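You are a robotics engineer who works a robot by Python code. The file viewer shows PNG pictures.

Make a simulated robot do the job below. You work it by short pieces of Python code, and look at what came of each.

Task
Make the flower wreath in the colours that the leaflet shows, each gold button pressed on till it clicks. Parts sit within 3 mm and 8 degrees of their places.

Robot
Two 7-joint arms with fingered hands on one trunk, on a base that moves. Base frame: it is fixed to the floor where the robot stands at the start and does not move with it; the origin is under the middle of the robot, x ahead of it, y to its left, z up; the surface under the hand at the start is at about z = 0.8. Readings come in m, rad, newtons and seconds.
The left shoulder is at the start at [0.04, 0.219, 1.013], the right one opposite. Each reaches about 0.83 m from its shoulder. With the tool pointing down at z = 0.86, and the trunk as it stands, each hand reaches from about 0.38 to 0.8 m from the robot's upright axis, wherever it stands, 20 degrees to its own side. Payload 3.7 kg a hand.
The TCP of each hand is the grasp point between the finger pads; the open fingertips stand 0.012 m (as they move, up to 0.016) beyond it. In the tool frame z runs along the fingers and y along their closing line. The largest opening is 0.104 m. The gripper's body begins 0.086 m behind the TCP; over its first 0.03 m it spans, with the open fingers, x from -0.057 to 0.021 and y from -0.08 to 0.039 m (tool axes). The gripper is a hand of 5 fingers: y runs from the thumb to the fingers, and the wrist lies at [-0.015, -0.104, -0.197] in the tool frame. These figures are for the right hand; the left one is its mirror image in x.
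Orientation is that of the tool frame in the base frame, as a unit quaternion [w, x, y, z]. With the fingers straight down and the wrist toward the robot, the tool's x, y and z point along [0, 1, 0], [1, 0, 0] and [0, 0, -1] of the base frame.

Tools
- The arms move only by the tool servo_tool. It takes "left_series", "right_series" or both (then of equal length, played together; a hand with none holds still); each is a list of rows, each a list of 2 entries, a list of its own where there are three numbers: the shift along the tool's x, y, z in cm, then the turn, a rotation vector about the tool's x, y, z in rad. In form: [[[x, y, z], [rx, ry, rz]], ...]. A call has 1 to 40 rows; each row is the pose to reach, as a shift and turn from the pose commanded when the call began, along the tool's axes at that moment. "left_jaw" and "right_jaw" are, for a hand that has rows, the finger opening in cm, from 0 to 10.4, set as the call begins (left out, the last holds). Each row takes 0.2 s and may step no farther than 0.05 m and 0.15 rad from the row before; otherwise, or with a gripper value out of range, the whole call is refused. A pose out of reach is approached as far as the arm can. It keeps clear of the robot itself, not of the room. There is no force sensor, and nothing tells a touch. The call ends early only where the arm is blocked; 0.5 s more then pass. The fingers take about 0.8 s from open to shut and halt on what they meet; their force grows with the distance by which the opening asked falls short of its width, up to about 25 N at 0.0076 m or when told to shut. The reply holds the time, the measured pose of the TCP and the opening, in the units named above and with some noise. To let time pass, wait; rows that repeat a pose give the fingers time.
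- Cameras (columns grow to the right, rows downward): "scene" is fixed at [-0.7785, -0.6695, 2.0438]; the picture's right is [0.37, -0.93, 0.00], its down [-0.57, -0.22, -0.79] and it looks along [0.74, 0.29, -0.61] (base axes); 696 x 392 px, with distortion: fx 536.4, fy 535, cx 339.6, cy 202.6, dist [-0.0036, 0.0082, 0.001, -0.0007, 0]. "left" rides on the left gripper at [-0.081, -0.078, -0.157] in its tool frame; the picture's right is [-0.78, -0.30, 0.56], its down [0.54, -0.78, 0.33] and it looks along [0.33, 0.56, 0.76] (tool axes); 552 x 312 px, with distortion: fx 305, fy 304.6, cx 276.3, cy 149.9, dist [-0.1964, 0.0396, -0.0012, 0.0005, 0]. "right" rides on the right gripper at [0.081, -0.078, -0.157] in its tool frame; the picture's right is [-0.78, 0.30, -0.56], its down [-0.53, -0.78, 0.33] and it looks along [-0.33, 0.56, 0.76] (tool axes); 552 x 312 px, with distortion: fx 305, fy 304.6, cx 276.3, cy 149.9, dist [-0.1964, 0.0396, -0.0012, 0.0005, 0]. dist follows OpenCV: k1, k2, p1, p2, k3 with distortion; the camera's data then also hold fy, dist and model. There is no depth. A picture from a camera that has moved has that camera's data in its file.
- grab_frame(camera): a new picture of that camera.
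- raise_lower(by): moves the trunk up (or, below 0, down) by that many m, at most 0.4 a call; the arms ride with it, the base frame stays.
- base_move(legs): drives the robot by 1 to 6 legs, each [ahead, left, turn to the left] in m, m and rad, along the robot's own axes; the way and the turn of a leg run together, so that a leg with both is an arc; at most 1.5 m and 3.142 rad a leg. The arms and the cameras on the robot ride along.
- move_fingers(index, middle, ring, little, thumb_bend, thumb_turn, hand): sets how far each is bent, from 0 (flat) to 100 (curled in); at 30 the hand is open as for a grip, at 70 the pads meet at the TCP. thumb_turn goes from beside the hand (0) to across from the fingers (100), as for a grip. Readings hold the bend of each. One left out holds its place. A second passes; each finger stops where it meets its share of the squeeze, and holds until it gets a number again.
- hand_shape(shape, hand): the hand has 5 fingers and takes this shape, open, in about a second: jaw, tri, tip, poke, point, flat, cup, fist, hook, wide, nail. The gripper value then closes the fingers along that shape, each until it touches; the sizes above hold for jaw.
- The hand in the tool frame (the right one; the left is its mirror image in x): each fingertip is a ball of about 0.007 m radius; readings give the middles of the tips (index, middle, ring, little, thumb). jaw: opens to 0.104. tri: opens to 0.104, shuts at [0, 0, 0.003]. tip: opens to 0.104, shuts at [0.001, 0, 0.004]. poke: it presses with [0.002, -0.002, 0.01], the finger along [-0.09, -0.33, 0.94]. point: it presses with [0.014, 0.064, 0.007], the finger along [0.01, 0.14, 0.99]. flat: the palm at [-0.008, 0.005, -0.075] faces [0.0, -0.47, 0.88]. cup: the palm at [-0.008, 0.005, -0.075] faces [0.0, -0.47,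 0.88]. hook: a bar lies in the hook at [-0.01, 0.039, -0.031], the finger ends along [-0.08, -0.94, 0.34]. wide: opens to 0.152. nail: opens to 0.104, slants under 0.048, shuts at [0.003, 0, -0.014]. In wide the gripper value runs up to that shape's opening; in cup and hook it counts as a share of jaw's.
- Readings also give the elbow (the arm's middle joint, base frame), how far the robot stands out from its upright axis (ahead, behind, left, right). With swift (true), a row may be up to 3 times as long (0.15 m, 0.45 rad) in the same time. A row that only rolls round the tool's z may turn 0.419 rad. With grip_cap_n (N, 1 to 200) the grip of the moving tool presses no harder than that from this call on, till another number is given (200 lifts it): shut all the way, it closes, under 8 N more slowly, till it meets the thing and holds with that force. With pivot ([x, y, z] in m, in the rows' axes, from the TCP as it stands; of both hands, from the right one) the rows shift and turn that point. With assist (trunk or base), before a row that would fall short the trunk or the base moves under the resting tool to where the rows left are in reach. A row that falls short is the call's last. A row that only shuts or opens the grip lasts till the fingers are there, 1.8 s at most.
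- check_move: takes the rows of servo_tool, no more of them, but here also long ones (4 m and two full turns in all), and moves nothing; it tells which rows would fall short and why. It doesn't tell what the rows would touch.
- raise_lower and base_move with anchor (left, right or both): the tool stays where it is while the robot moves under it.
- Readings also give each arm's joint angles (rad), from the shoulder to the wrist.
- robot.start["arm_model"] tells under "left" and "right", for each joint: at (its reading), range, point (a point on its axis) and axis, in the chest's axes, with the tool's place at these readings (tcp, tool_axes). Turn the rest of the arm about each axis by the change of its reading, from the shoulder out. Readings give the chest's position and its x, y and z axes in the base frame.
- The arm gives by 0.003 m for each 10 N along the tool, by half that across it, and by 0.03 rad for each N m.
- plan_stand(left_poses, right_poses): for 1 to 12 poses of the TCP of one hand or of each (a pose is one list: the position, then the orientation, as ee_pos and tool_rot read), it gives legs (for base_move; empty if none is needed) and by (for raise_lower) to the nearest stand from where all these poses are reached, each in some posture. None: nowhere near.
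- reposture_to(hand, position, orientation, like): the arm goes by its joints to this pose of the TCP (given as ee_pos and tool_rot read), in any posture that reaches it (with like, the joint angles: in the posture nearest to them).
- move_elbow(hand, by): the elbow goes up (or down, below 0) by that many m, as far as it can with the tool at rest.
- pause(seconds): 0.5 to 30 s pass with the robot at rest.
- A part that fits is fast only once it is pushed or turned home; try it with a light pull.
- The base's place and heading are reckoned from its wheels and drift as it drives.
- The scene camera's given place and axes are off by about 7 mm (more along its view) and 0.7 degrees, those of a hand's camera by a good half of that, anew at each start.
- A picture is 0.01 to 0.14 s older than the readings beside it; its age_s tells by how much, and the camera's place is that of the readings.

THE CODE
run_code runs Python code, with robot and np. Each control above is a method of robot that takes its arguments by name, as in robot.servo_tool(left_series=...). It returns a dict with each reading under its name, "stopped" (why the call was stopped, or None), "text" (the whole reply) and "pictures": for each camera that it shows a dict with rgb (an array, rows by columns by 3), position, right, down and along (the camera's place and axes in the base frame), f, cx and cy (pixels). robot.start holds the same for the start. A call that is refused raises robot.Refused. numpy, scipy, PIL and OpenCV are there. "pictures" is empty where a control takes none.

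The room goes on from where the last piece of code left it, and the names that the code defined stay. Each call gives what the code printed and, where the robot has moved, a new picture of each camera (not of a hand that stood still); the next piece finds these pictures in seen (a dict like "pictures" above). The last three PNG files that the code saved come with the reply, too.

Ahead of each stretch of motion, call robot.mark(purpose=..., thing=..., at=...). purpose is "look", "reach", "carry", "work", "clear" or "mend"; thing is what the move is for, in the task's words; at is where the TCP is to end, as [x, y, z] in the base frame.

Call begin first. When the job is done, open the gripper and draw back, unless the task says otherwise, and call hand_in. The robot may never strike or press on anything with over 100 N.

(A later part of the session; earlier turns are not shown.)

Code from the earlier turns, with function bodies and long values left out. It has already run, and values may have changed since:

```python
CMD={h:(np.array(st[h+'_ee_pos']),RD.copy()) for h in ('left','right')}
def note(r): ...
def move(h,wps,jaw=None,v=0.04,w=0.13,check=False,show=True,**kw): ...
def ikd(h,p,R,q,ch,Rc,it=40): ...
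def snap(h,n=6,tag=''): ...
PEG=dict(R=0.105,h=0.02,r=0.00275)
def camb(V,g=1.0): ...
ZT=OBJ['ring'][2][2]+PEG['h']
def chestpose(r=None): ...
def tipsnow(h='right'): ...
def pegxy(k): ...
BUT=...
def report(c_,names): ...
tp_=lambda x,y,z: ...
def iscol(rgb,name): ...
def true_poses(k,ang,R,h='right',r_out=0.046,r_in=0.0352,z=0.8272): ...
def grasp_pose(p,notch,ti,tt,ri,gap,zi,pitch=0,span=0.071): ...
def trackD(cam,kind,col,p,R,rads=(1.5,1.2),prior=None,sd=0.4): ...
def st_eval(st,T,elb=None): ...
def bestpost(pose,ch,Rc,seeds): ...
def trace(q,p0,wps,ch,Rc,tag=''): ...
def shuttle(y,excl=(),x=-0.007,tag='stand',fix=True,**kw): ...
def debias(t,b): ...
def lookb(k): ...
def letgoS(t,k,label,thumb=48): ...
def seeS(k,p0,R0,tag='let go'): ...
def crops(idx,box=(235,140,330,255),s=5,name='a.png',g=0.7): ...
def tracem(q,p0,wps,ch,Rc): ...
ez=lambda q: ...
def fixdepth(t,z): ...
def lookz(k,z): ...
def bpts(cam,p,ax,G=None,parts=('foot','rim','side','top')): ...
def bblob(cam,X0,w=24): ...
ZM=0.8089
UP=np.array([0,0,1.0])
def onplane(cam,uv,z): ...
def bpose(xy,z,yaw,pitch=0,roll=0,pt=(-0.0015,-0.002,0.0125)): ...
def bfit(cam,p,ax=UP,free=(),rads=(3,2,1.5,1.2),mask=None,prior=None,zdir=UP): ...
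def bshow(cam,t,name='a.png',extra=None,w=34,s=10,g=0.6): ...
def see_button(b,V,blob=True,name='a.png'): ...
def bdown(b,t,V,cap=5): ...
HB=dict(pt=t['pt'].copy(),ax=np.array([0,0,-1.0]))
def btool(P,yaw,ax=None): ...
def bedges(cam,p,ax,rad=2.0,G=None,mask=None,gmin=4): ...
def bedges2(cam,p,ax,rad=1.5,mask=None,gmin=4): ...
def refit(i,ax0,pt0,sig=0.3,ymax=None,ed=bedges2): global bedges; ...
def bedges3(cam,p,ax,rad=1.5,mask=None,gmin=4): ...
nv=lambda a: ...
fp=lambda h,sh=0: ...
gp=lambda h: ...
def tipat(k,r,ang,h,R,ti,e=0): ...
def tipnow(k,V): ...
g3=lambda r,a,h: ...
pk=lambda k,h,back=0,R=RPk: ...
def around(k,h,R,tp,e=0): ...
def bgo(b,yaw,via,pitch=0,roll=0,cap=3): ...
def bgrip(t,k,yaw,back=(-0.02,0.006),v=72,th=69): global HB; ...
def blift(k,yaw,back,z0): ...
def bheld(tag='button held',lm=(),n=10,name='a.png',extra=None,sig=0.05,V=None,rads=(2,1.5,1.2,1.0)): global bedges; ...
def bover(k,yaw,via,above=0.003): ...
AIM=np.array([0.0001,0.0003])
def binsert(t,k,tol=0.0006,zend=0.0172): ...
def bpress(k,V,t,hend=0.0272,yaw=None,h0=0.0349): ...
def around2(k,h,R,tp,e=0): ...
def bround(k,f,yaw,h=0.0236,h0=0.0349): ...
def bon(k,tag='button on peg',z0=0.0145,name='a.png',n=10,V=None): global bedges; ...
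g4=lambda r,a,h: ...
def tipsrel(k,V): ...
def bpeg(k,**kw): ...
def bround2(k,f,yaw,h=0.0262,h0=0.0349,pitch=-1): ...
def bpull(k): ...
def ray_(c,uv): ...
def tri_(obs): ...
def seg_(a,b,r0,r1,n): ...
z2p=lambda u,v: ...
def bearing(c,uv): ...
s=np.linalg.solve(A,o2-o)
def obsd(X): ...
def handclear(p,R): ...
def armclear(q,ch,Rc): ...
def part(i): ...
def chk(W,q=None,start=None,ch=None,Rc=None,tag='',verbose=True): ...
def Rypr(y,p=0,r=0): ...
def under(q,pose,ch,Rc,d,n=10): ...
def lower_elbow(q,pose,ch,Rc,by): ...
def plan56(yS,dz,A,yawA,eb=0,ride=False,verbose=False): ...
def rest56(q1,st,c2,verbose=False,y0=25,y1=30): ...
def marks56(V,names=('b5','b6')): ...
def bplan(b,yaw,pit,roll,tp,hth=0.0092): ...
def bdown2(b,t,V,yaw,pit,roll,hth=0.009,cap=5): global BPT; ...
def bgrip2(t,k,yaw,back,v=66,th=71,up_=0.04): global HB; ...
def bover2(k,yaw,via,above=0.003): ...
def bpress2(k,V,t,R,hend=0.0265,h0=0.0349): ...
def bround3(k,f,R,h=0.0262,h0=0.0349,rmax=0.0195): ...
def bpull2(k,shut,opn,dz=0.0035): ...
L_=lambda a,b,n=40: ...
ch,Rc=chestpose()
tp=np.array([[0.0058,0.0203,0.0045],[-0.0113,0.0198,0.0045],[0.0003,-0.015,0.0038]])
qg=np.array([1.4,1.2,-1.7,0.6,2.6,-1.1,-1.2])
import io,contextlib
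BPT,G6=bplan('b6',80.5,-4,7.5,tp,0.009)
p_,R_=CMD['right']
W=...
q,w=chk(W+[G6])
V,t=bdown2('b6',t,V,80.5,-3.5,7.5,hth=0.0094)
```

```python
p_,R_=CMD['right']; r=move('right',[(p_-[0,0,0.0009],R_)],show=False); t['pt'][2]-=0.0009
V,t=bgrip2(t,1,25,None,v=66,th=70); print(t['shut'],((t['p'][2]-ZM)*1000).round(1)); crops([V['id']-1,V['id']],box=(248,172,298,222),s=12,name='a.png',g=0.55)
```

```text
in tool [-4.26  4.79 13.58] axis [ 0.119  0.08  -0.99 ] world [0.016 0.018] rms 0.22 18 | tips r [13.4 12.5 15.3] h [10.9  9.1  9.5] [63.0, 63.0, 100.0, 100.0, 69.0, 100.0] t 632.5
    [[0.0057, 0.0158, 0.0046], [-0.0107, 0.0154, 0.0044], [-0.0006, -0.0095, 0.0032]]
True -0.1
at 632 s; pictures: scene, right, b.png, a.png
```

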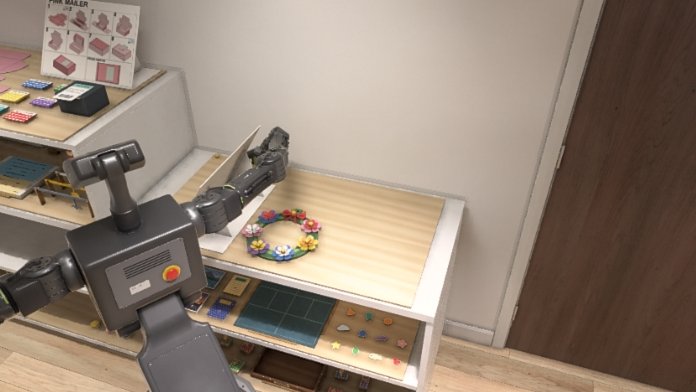

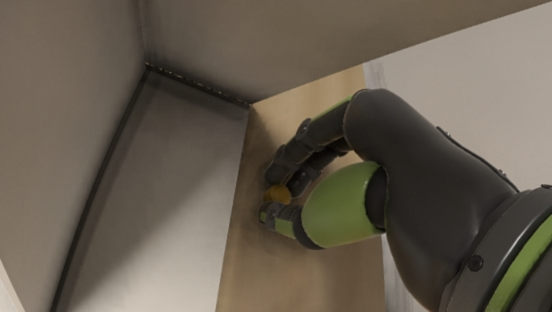

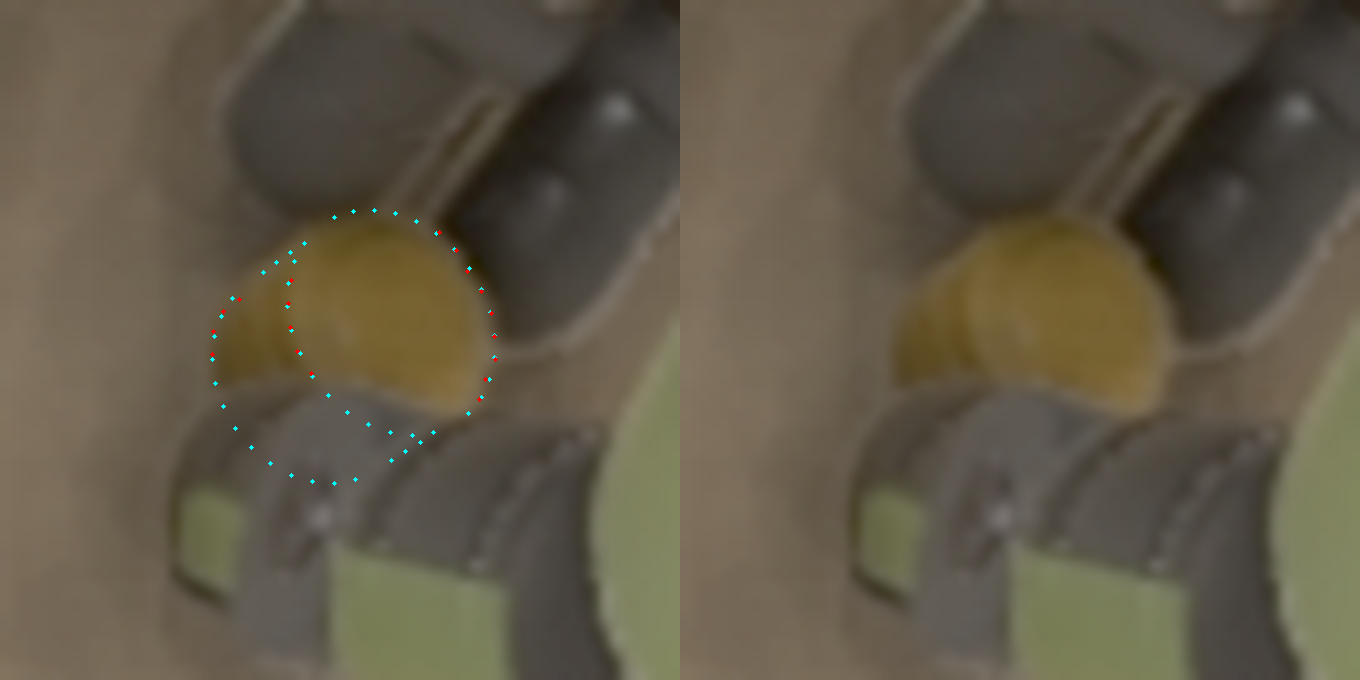

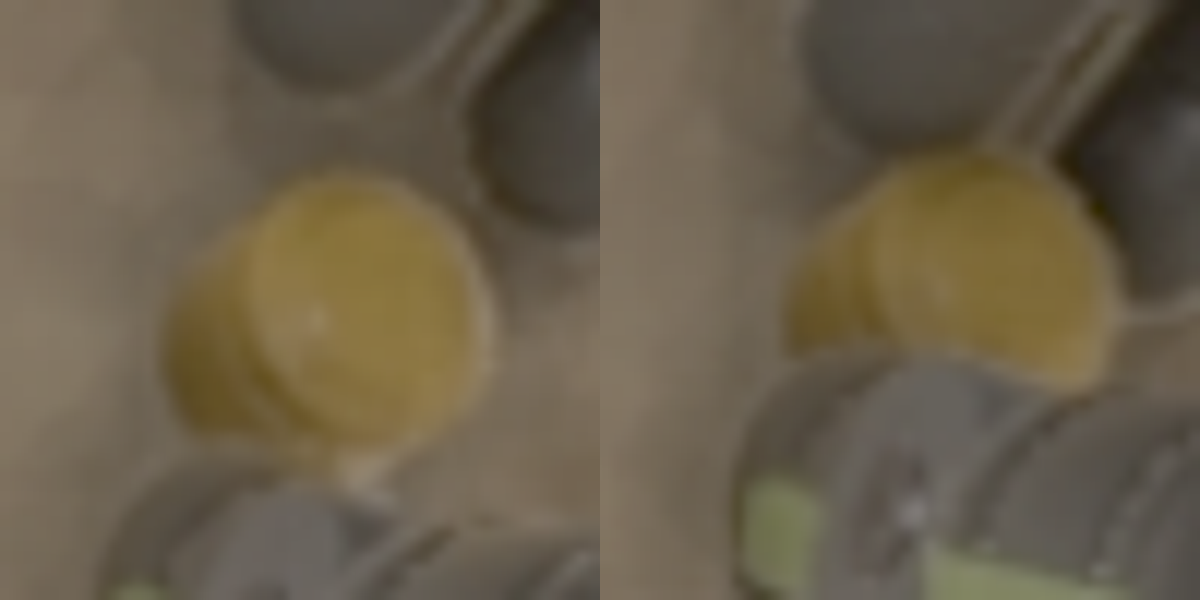

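```python
HB.update(pt=t['pt'],ax=t['axt']); z0=V['tips'][:,2]@[0.25,0.25,0.5]; p_,R_=CMD['right']
robot.mark(purpose='carry',thing='gold button',at=btool(np.r_[pegxy(1)[:2],ZT+0.003],25)[0].tolist())
W=[(p_+[0,0,0.004],R_),(p_+[0.001,-0.006,0.012],R_),(p_+[0.004,-0.03,0.018],R_,0.025),(np.array([0.781,0.235,0.847]),Rypr(75,-4.5,6.5)),(np.array([0.755,0.16,0.864]),Rypr(50,-4.5,7))]
q,w=chk(W); assert w['e']<0.001 and w['L']>0.014
for yaw in (15,25,35):
    tg=btool(np.r_[pegxy(1)[:2],ZT+0.003],yaw); print(yaw); chk([(tg[0]+[0.04,0.005,0.028],tg[1]),(tg[0]-[0,0,0.008],tg[1])],q=q,start=W[-1])
r=move('right',W,show=False); tp=tipsnow()[[0,1,4]]; HB['pt'][2]+=0.4*(tp[:,2]@[0.25,0.25,0.5]-z0)
V,t=bheld(rads=(2,1.5,1.2,1.0),sig=0.03); print(V['tips'].round(4).tolist()); crops([V['id']-2,V['id']-1,V['id']],box=(248,172,298,222),s=9,name='b.png',g=0.6)
```

```text
0 [0.771 0.314 0.827] e0.0000 L18(idx/mid) W72 A27 body41 jm0.48 dq0.01 [ 1.35  1.18 -1.56  0.63  2.38 -1.13 -1.13] [0.52 0.08 1.06]
    1 [0.772 0.308 0.835] e0.0000 L18(idx/mid) W71 A28 body40 jm0.49 dq0.02 [ 1.37  1.2  -1.56  0.64  2.37 -1.15 -1.12] [0.52 0.08 1.07]
    2 [0.775 0.284 0.841] e0.0000 L24(idx/mid) W69 A45 body37 jm0.49 dq0.04 [ 1.38  1.24 -1.56  0.64  2.37 -1.18 -1.15] [0.52 0.07 1.07]
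    3 [0.781 0.235 0.847] e0.0000 L33(idx/mid) W65 A57 body39 jm0.47 dq0.06 [ 1.36  1.39 -1.56  0.77  2.39 -1.11 -1.11] [0.51 0.02 1.08]
    4 [0.755 0.16  0.864] e0.0000 L62(idx/mid) W69 A85 body47 jm0.50 dq0.11 [ 1.33  1.79 -1.55  1.32  2.14 -0.75 -0.53] [ 0.45 -0.09  1.1 ]
15
    0 [0.573 0.131 0.883] e0.0001 L49(cam) W118 A96 body59 jm0.14 dq0.25 [ 1.16  2.32 -1.51  2.37  0.9  -0.71  1.27] [ 0.32 -0.17  1.17]
    1 [0.533 0.126 0.847] e0.0000 L55(cam) W314 A96 body59 jm0.03 dq0.09 [ 1.26  2.37 -1.75  2.49  0.63 -0.73  1.4 ] [ 0.3  -0.18  1.15]
25
    0 [0.573 0.13  0.883] e0.0001 L54(idx/mid) W117 A96 body59 jm0.20 dq0.19 [ 1.1   2.35 -1.51  2.31  1.08 -0.52  0.97] [ 0.31 -0.16  1.19]
    1 [0.533 0.125 0.847] e0.0000 L74(cam) W310 A96 body59 jm0.09 dq0.10 [ 1.25  2.4  -1.75  2.42  0.8  -0.55  1.1 ] [ 0.29 -0.18  1.16]
35
    0 [0.573 0.129 0.883] e0.0001 L54(idx/mid) W117 A96 body59 jm0.20 dq0.13 [ 1.    2.36 -1.49  2.24  1.45 -0.35  0.5 ] [ 0.32 -0.16  1.21]
    1 [0.533 0.124 0.847] e0.0001 L94(cam) W302 A96 body59 jm0.16 dq0.13 [ 1.16  2.4  -1.72  2.35  1.08 -0.36  0.73] [ 0.3  -0.17  1.18]
  in tool [-3.57  5.34 13.85] axis [ 0.075  0.073 -0.995] world [ 0.037 -0.033] rms 0.21 12 | tips r [12.9 14.1 14.4] h [10.   8.8  9.4] [62.0, 62.0, 100.0, 100.0, 70.0, 100.0] t 635.5
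[[0.0056, 0.0158, 0.0052], [-0.0117, 0.0171, 0.0052], [-0.0001, -0.0081, 0.0037]]
at 636 s; pictures: scene, right, a.png, b.png
```

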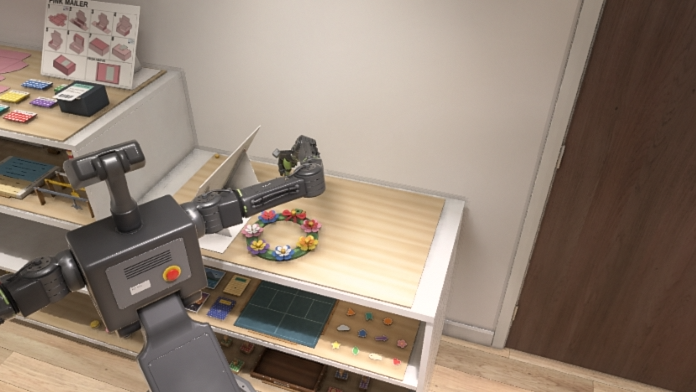

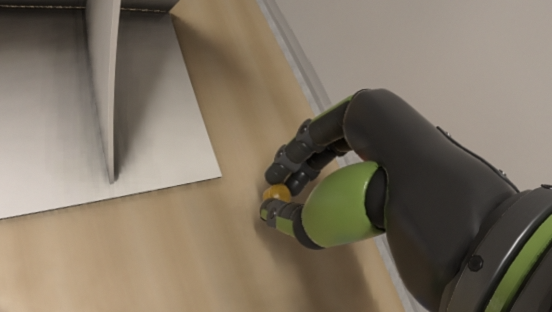

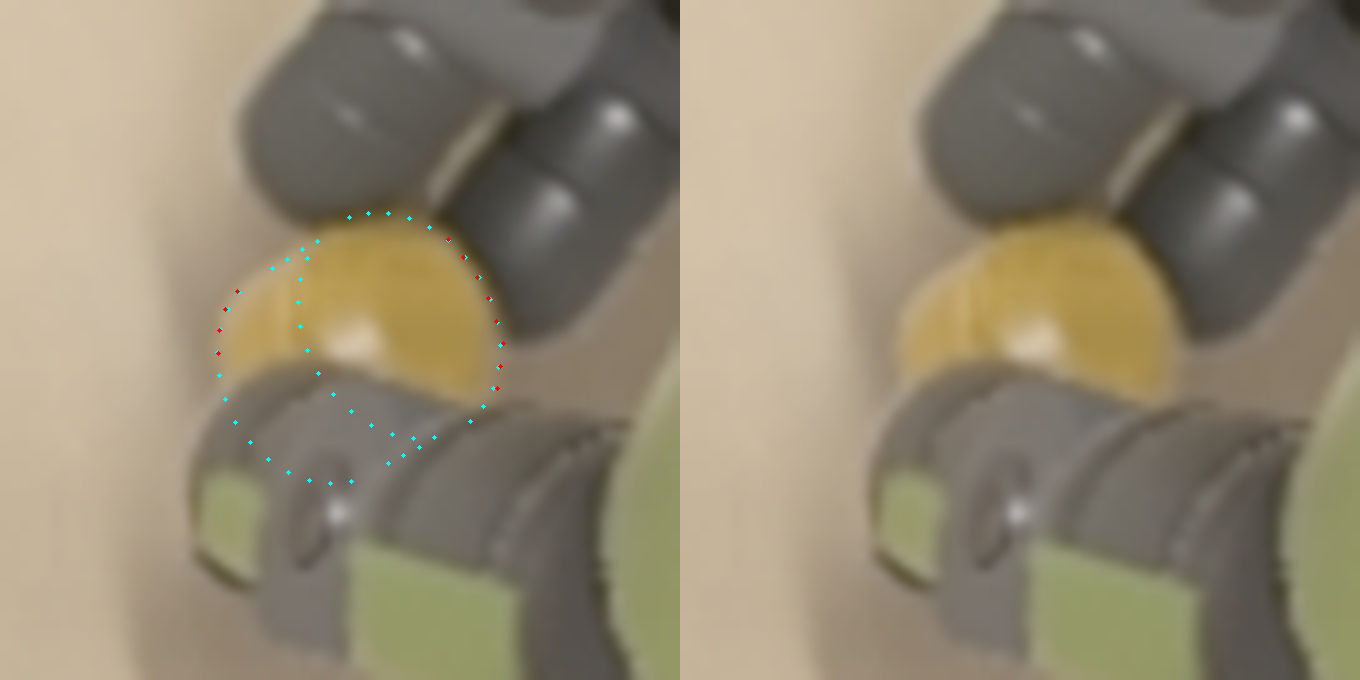

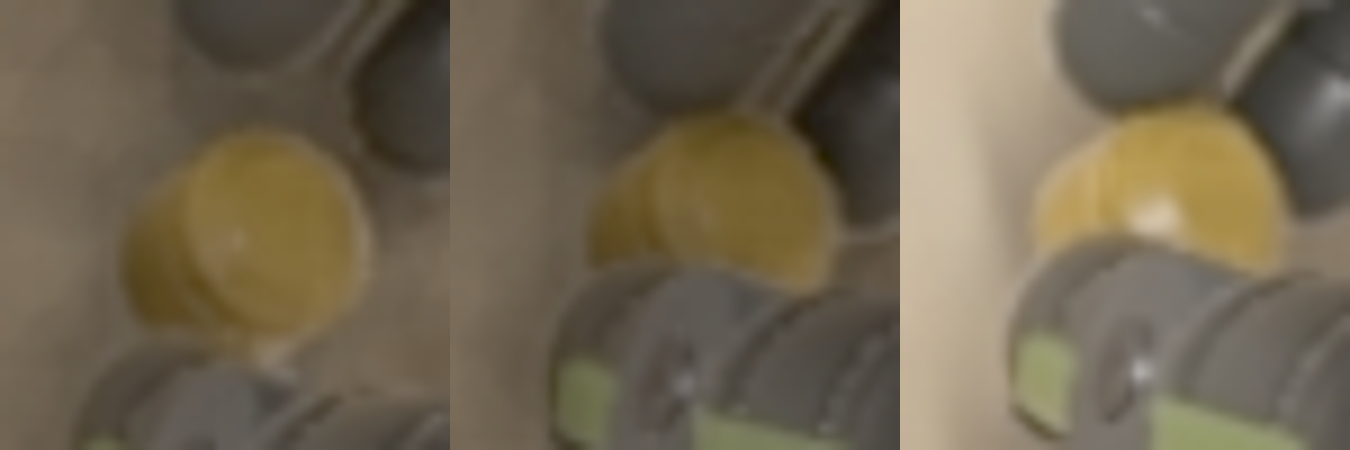

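```python
HB.update(pt=np.array([-0.0036,0.00534,0.01385]),ax=nv(np.array([0.085,0.075,-0.993])))
V,t=bover2(1,28,[(np.array([0.69,0.135,0.876]),Rypr(37,-4.5,5.5))])
```

```text
0 [0.69  0.135 0.876] e0.0001 L73(idx/mid) W116 A98 body59 jm0.51 dq0.17 [ 1.18  2.05 -1.48  1.78  1.72 -0.56  0.1 ] [ 0.39 -0.14  1.14]
    1 [0.573 0.127 0.883] e0.0000 L67(idx/mid) W213 A98 body59 jm0.21 dq0.28 [ 1.11  2.35 -1.5   2.3   1.13 -0.53  0.86] [ 0.31 -0.17  1.18]
    2 [0.536 0.124 0.865] e0.0000 L76(cam) W314 A98 body59 jm0.09 dq0.09 [ 1.19  2.41 -1.63  2.42  0.95 -0.55  0.97] [ 0.29 -0.18  1.17]
    3 [0.533 0.124 0.855] e0.0000 L83(cam) W334 A98 body59 jm0.09 dq0.03 [ 1.23  2.4  -1.69  2.43  0.89 -0.56  0.99] [ 0.29 -0.18  1.16]
    4 [0.533 0.124 0.84 ] e0.0000 L89(cam) W336 A98 body59 jm0.10 dq0.08 [ 1.27  2.38 -1.77  2.41  0.81 -0.56  1.02] [ 0.3  -0.18  1.15]
t 638.4 stopped None base [-0.0002, 0.2054, 1.012] chest [-0.0033, 0.2036, 1.0923]
  right [0.53349431 0.1249681  0.8541    ] err mm [ 0.8  0.8 -0.9] rot err [0.003 0.005 0.004] w 0.0098 elbow [0.2881, -0.1789, 1.1482] q [1.307, 2.405, -1.719, 2.421, 0.93, -0.604, 0.918]
  landmarks [('ring', 31), ('on1', 47), ('on2', 62), ('sm1', 47), ('sm2', 117), ('on0', 51)] rms 0.33 d [-1.4  0.7 -0.2  1.4  0.8 -0. ]
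  in tool [-3.83  5.38 13.86] axis [ 0.078  0.074 -0.994] world [ 0.006 -0.009] rms 0.26 14 | tips r [13.3 13.6 15.1] h [9.3 8.4 9.3] [62.0, 62.0, 100.0, 100.0, 70.0, 100.0] t 638.4
  foot-peg [-1.51  1.42 23.26] rigid [-1.65  1.61 23.29] tool-CMD [-1.6   1.55 -0.29]
at 638 s; pictures: scene, right, a.png
```

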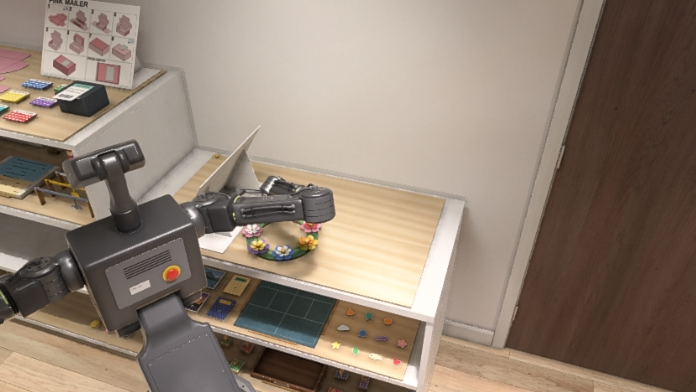

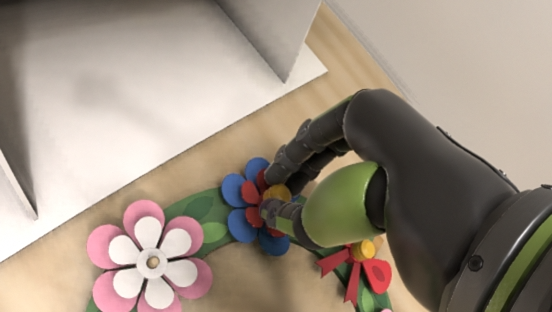

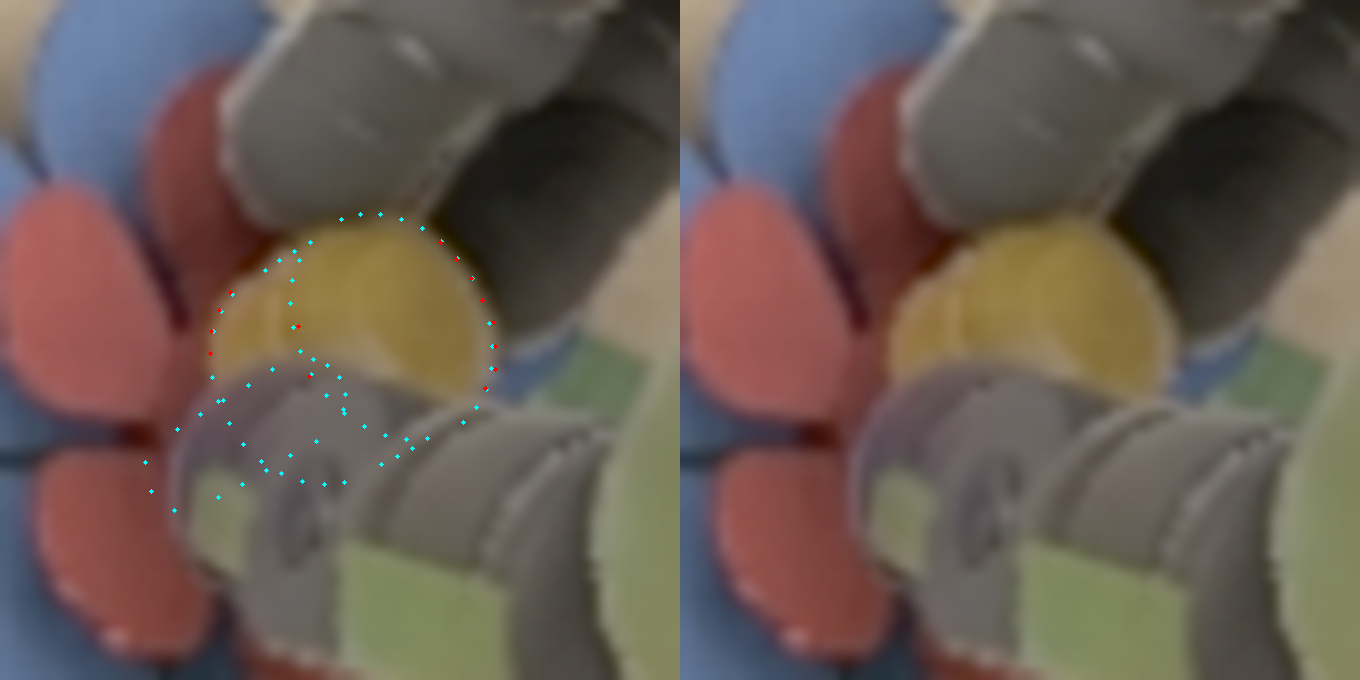

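```python
HB.update(pt=np.array([-0.00375,0.00536,0.01385]))
s=s.replace("zb=hp+0.0007; g=0.55","zb=hp+0.0009; g=0.8"); exec(s)
V,t=binsert(t,1)
```

```text
Traceback (most recent call last):
  File "code470", line 2, in <module>
    s=s.replace("zb=hp+0.0007; g=0.55","zb=hp+0.0009; g=0.8"); exec(s)
      ^^^^^^^^^
AttributeError: 'numpy.ndarray' object has no attribute 'replace'
at 638 s; pictures: none, as the robot has not moved
```

```python
def binsert(t,k,tol=0.0009,zend=0.0172):
    hp=PEG['h']
    for it in range(6):
        pt,Rt=t['tool']; o=pt+Rt@HB['pt']-pegxy(k); o[:2]-=AIM; p,R=CMD['right']; good=np.hypot(*o[:2])<=tol
        if it==0: zb=hp+0.0009; g=0.8
        elif o[2]<hp-0.0012: zb=zend; g=0.3
        elif not good: zb=max(o[2]-0.0003,min(o[2],hp+0.0003)); g=0.55
        else: zb=zend; g=0.45
        c_=-g*o[:2]; dz=zb-o[2]
        move('right',[(p+np.r_[c_,max(dz,-0.0008)],R),(p+np.r_[c_,dz],R)] if dz<-0.001 else [(p+np.r_[c_,dz],R)],show=False); V,t=bpeg(k)
        if t is None: return V,None
        sh=t['pt']-HB['pt']; t['entered']=False
        if np.linalg.norm(sh[:2])>0.0011: print('STOP: shifted in the fingers',(sh*1000).round(2)); return V,t
        if zb==zend:
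            if t['or'][2]<zend+0.0011: t['entered']=True; print('ENTERED')
            else: print('STOP: held up')
            return V,t
    return V,t
V,t=binsert(t,1)
```

```text
landmarks [('ring', 31), ('on1', 44), ('on2', 63), ('sm1', 52), ('sm2', 118), ('on0', 50)] rms 0.34 d [-1.1  0.3 -0.1  1.1  0.6  0.1]
  in tool [-3.84  5.38 13.86] axis [ 0.073  0.074 -0.995] world [ 0.008 -0.014] rms 0.27 15 | tips r [13.3 13.6 14.2] h [9.7 7.9 8.8] [62.0, 62.0, 100.0, 100.0, 70.0, 100.0] t 639.1
  foot-peg [ 0.15 -0.28 21.42] rigid [ 0.09 -0.21 21.44] tool-CMD [-1.28  0.81 -0.35]
  landmarks [('ring', 33), ('on1', 47), ('on2', 63), ('sm1', 46), ('sm2', 116), ('on0', 49)] rms 0.34 d [-1.3  0.2 -0.5  1.1  0.8 -0.8]
  in tool [-3.83  5.48 13.86] axis [ 0.062  0.085 -0.994] world [ 0.023 -0.018] rms 0.25 13 | tips r [13.2 13.4 13.2] h [9.2 8.6 9.1] [62.0, 62.0, 100.0, 100.0, 70.0, 100.0] t 640.0
  foot-peg [ 0.54  0.01 17.28] rigid [ 0.4   0.03 17.28] tool-CMD [-0.98  0.82 -0.27]
ENTERED
at 640 s; pictures: scene, right, a.png
```

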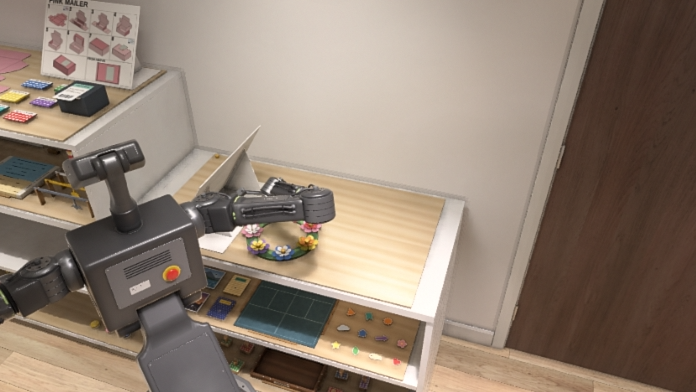

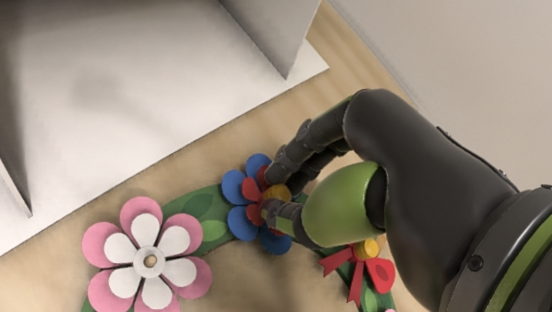

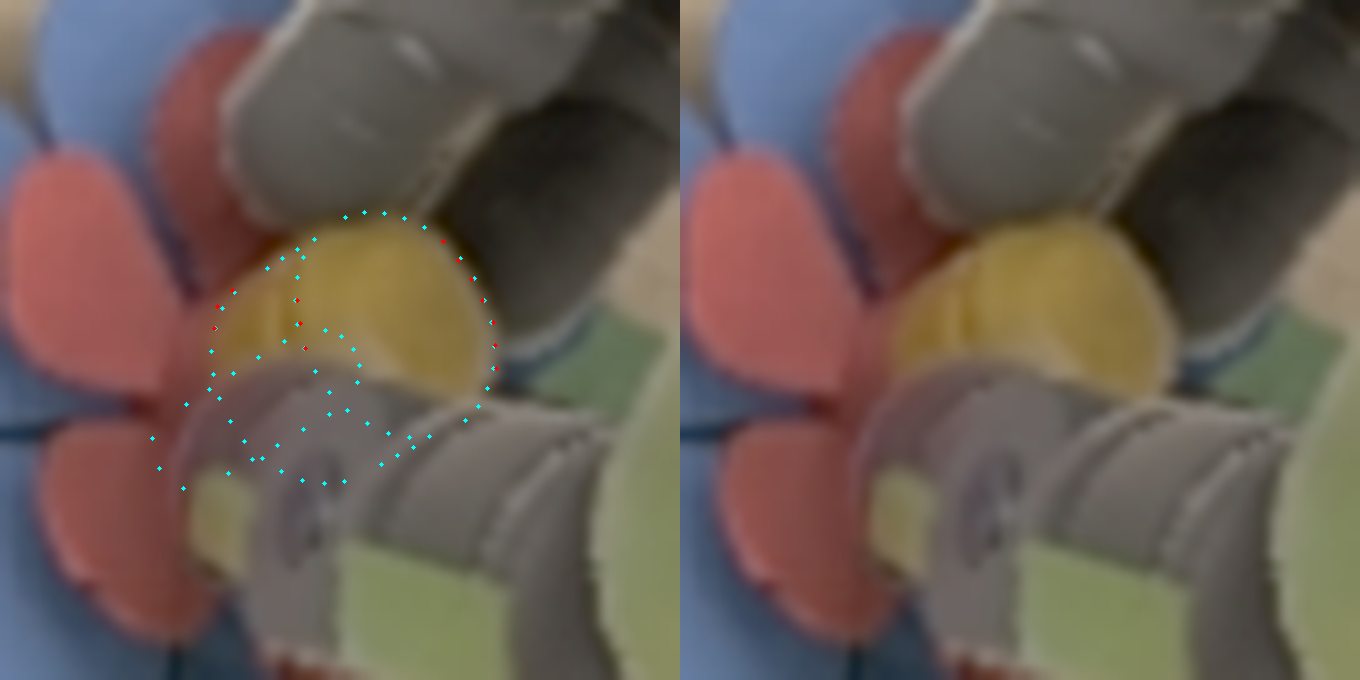

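```python
r=note(robot.move_fingers(hand='right',index=61,middle=61,thumb_bend=67)); print(r['right_bend'],tipsnow()[[0,1,4]].round(4).tolist())
V,t=bon(1,z0=0.0150); report(camb(V),['on1','sm1'])
```

```text
[61.0, 62.0, 100.0, 100.0, 65.0, 100.0] [[0.0057, 0.0182, 0.0052], [-0.0109, 0.0172, 0.0057], [0.0012, -0.0114, 0.0036]]
  button on 1 [ 0.11  0.05 14.01] rms 0.28 22 tips r [16.1 15.  18.1] z [27.3 25.3 26.4] tool-CMD [-1.   0.8 -0.6]
  on1 [ 0.  -0.1  6.3] ang 0.0 was 0.3 rms 0.27 43
  sm1 [ 0.2 -0.2 12.4] ang -0.0 was 0.3 rms 0.36 38
at 641 s; pictures: scene, right, a.png
```

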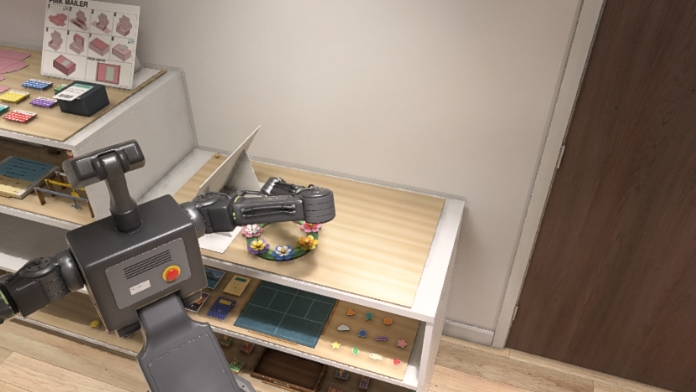

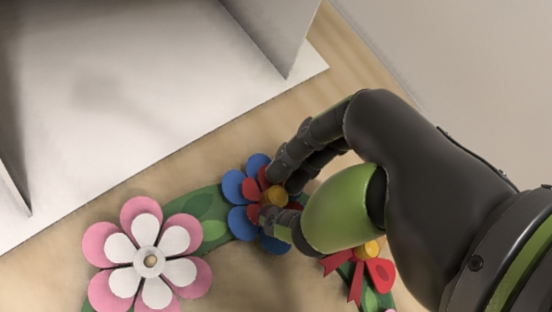

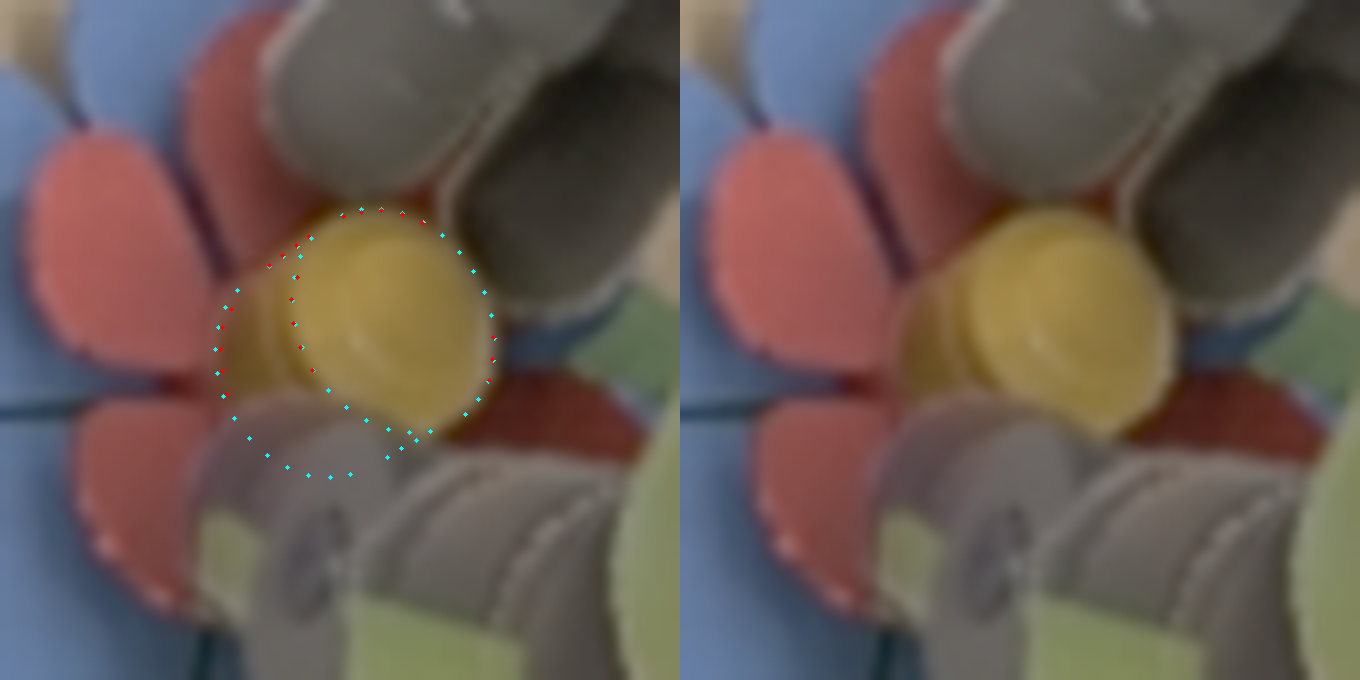

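```python
V,t,fpr=bpress2(1,V,t,Rypr(28,1.5,1.5),hend=0.0262); report(camb(V),['on1','sm1'])
```

```text
{'e': 0.0, 'L': 0.072, 'W': 0.333, 'A': 0.1, 'body': 0.059, 'jm': 0.096, 'q4': 2.408}
   [63.0, 61.0, 100.0, 100.0, 66.0, 100.0] [0.006, 0.0175, 0.0032] None
  button on 1 [ 0.08 -0.04 13.56] rms 0.3 34 tips r [ 1.8 18.4 30.4] z [33.4 32.5 34. ] tool-CMD [0.8 0.7 5.4]
  on1 [ 0.2 -0.1  6.3] ang 0.1 was 0.3 rms 0.25 44
  sm1 [ 0.3 -0.2 12.4] ang 0.3 was 0.3 rms 0.31 67
at 643 s; pictures: scene, right, a.png
```

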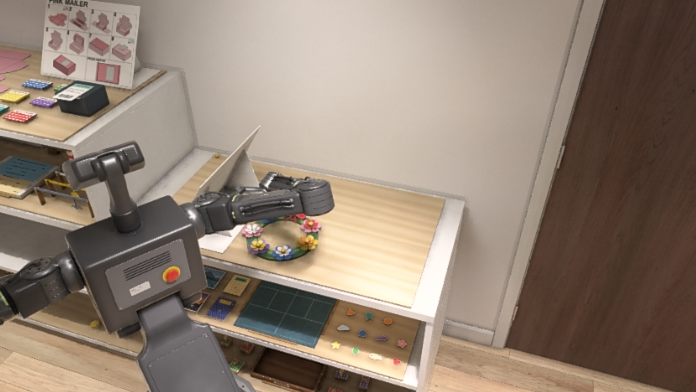

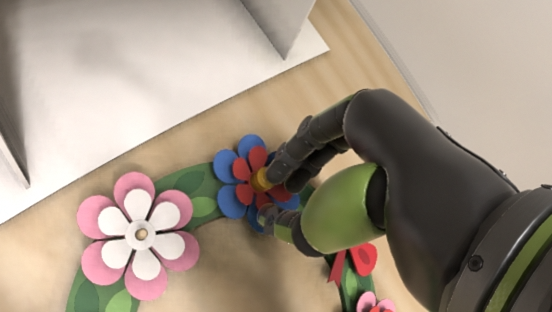

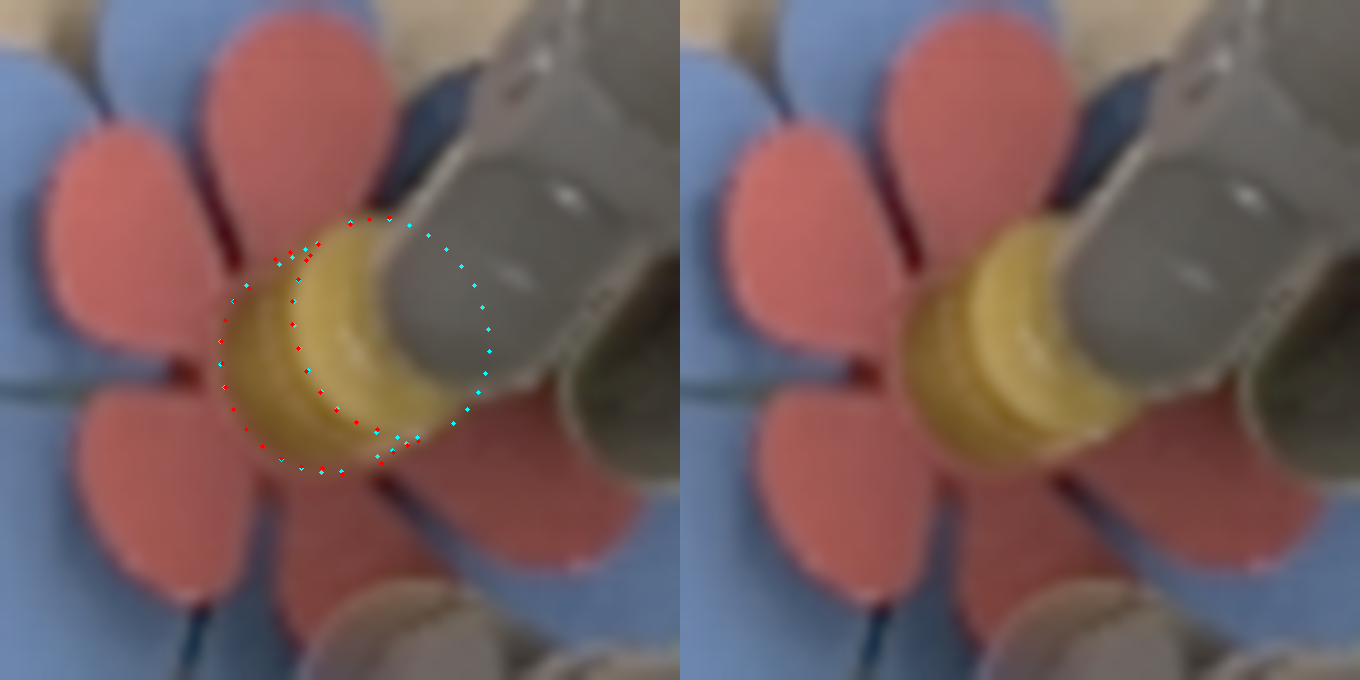

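```python
V,t=bround3(1,fpr,Rypr(28,-2.5,0),h=0.026,rmax=0.018); report(camb(V),['on1','sm1'])
```

```text
button on 1 [ 0.11  0.03 13.58] rms 0.26 37 tips r [ 3.2 17.9 31.9] z [39.4 38.4 40.4] tool-CMD [-0.8  0.3 -0.6]
  radii 16.9 18.0 [58.0, 61.0, 100.0, 100.0, 66.0, 100.0] [[0.0061, 0.022, 0.0042], [-0.0113, 0.0184, 0.0049], [-0.0005, -0.0122, 0.0039]]
  button on 1 [ 0.1   0.07 13.39] rms 0.27 25 tips r [15.8 16.3 17.6] z [26.2 26.1 26.1] tool-CMD [-0.7  0.6 -0.4]
  on1 [0.  0.  6.3] ang 0.1 was 0.3 rms 0.31 44
  sm1 [ 0.1 -0.3 12.4] ang -0.1 was 0.3 rms 0.34 41
at 645 s; pictures: scene, right, b.png, a.png
```

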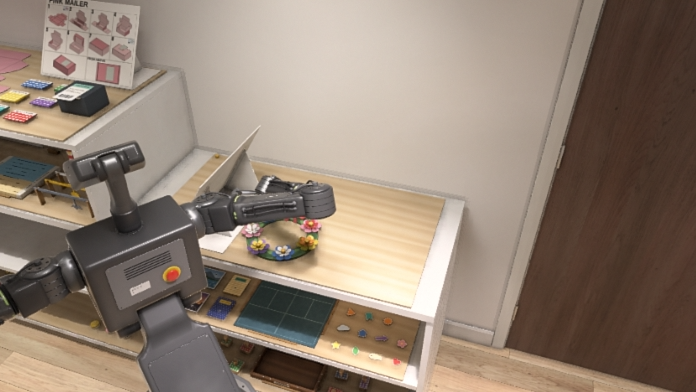

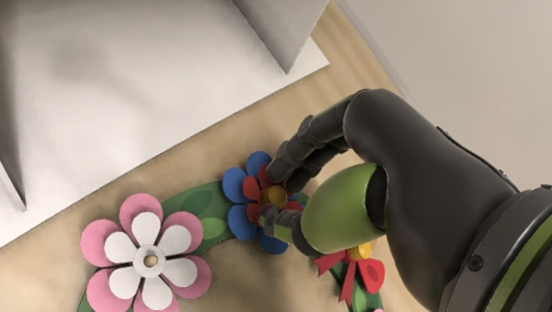

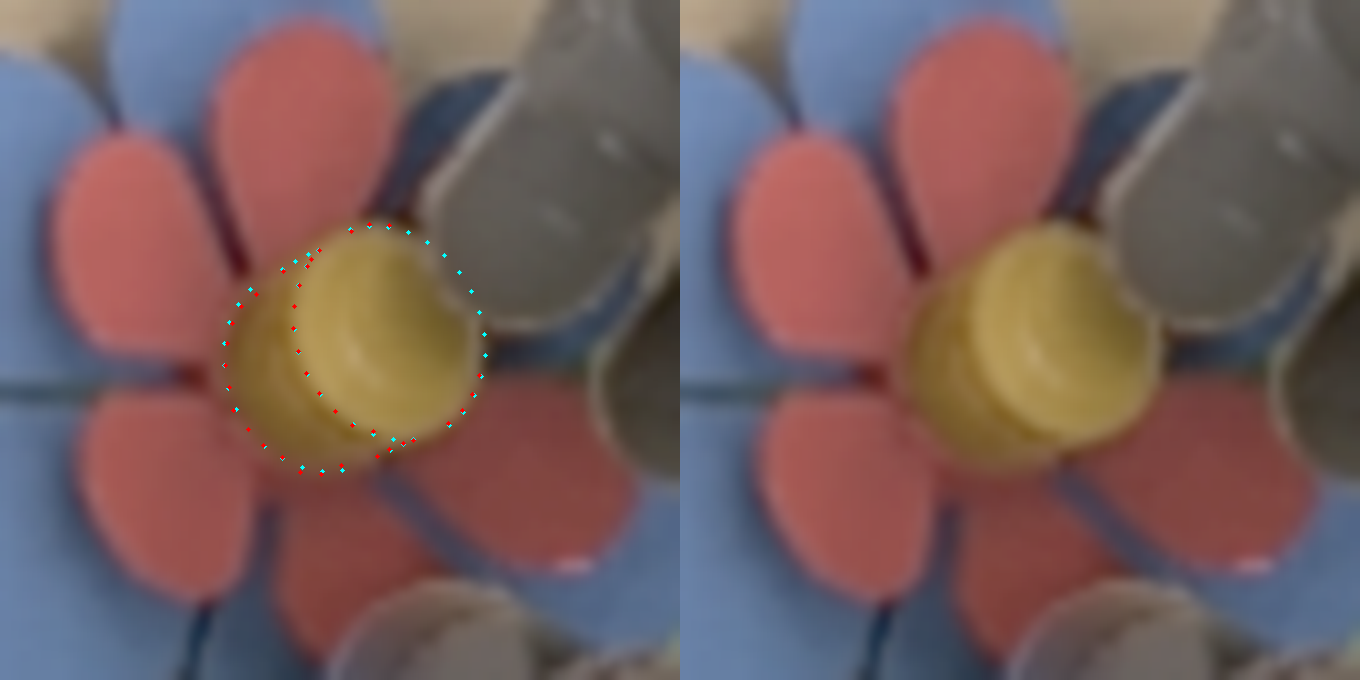

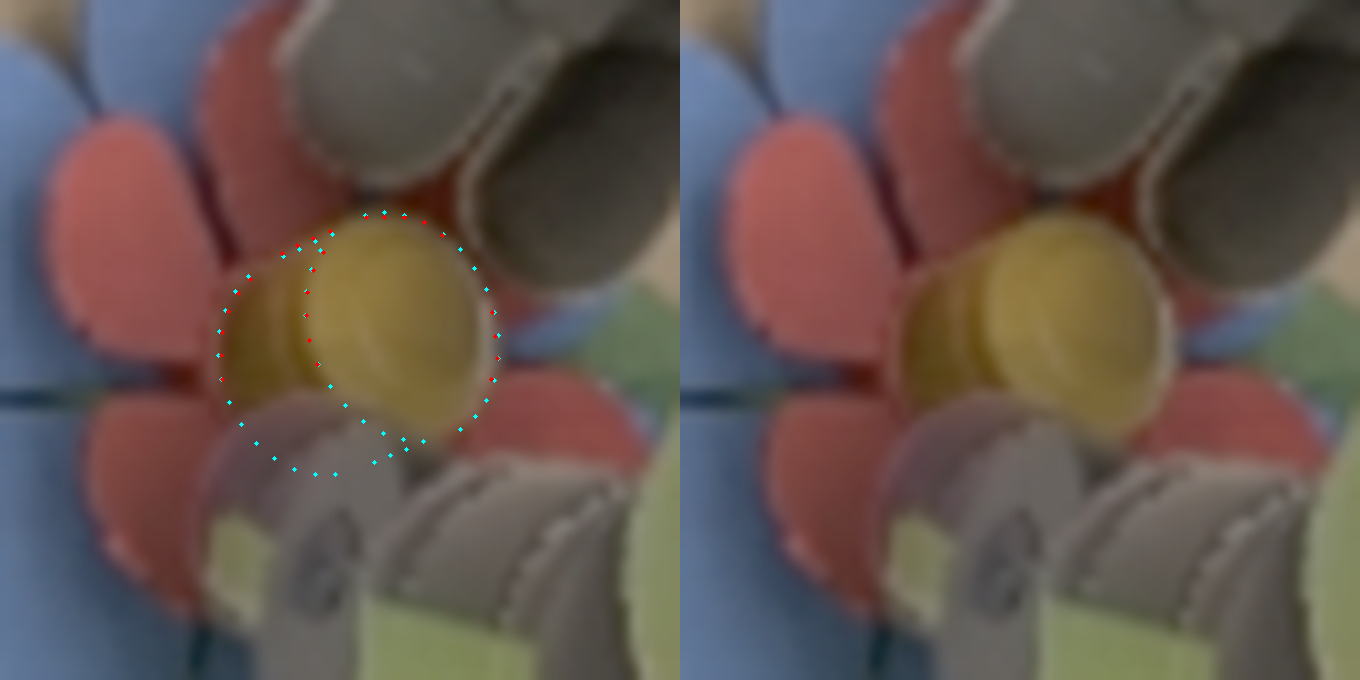

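```python
V,t=bpull2(1,(65,72),(60,64),dz=0.003); report(camb(V),['on1','sm1']); print(V['tips'].round(4).tolist())
```

```text
not seen
not seen
  button on 1 [ 0.11  0.24 13.52] rms 0.22 34 tips r [16.7 16.2 21.2] z [29.2 29.1 28.1] tool-CMD [-0.8  0.7 -0.4]
  on1 [-0.  -0.   6.3] ang -0.0 was 0.3 rms 0.32 43
  sm1 [ 0.2 -0.1 12.3] ang -0.1 was 0.3 rms 0.35 44
[[0.006, 0.0196, 0.0049], [-0.011, 0.0196, 0.0049], [-0.0001, -0.0154, 0.0044]]
at 648 s; pictures: scene, right, a.png, b.png
```

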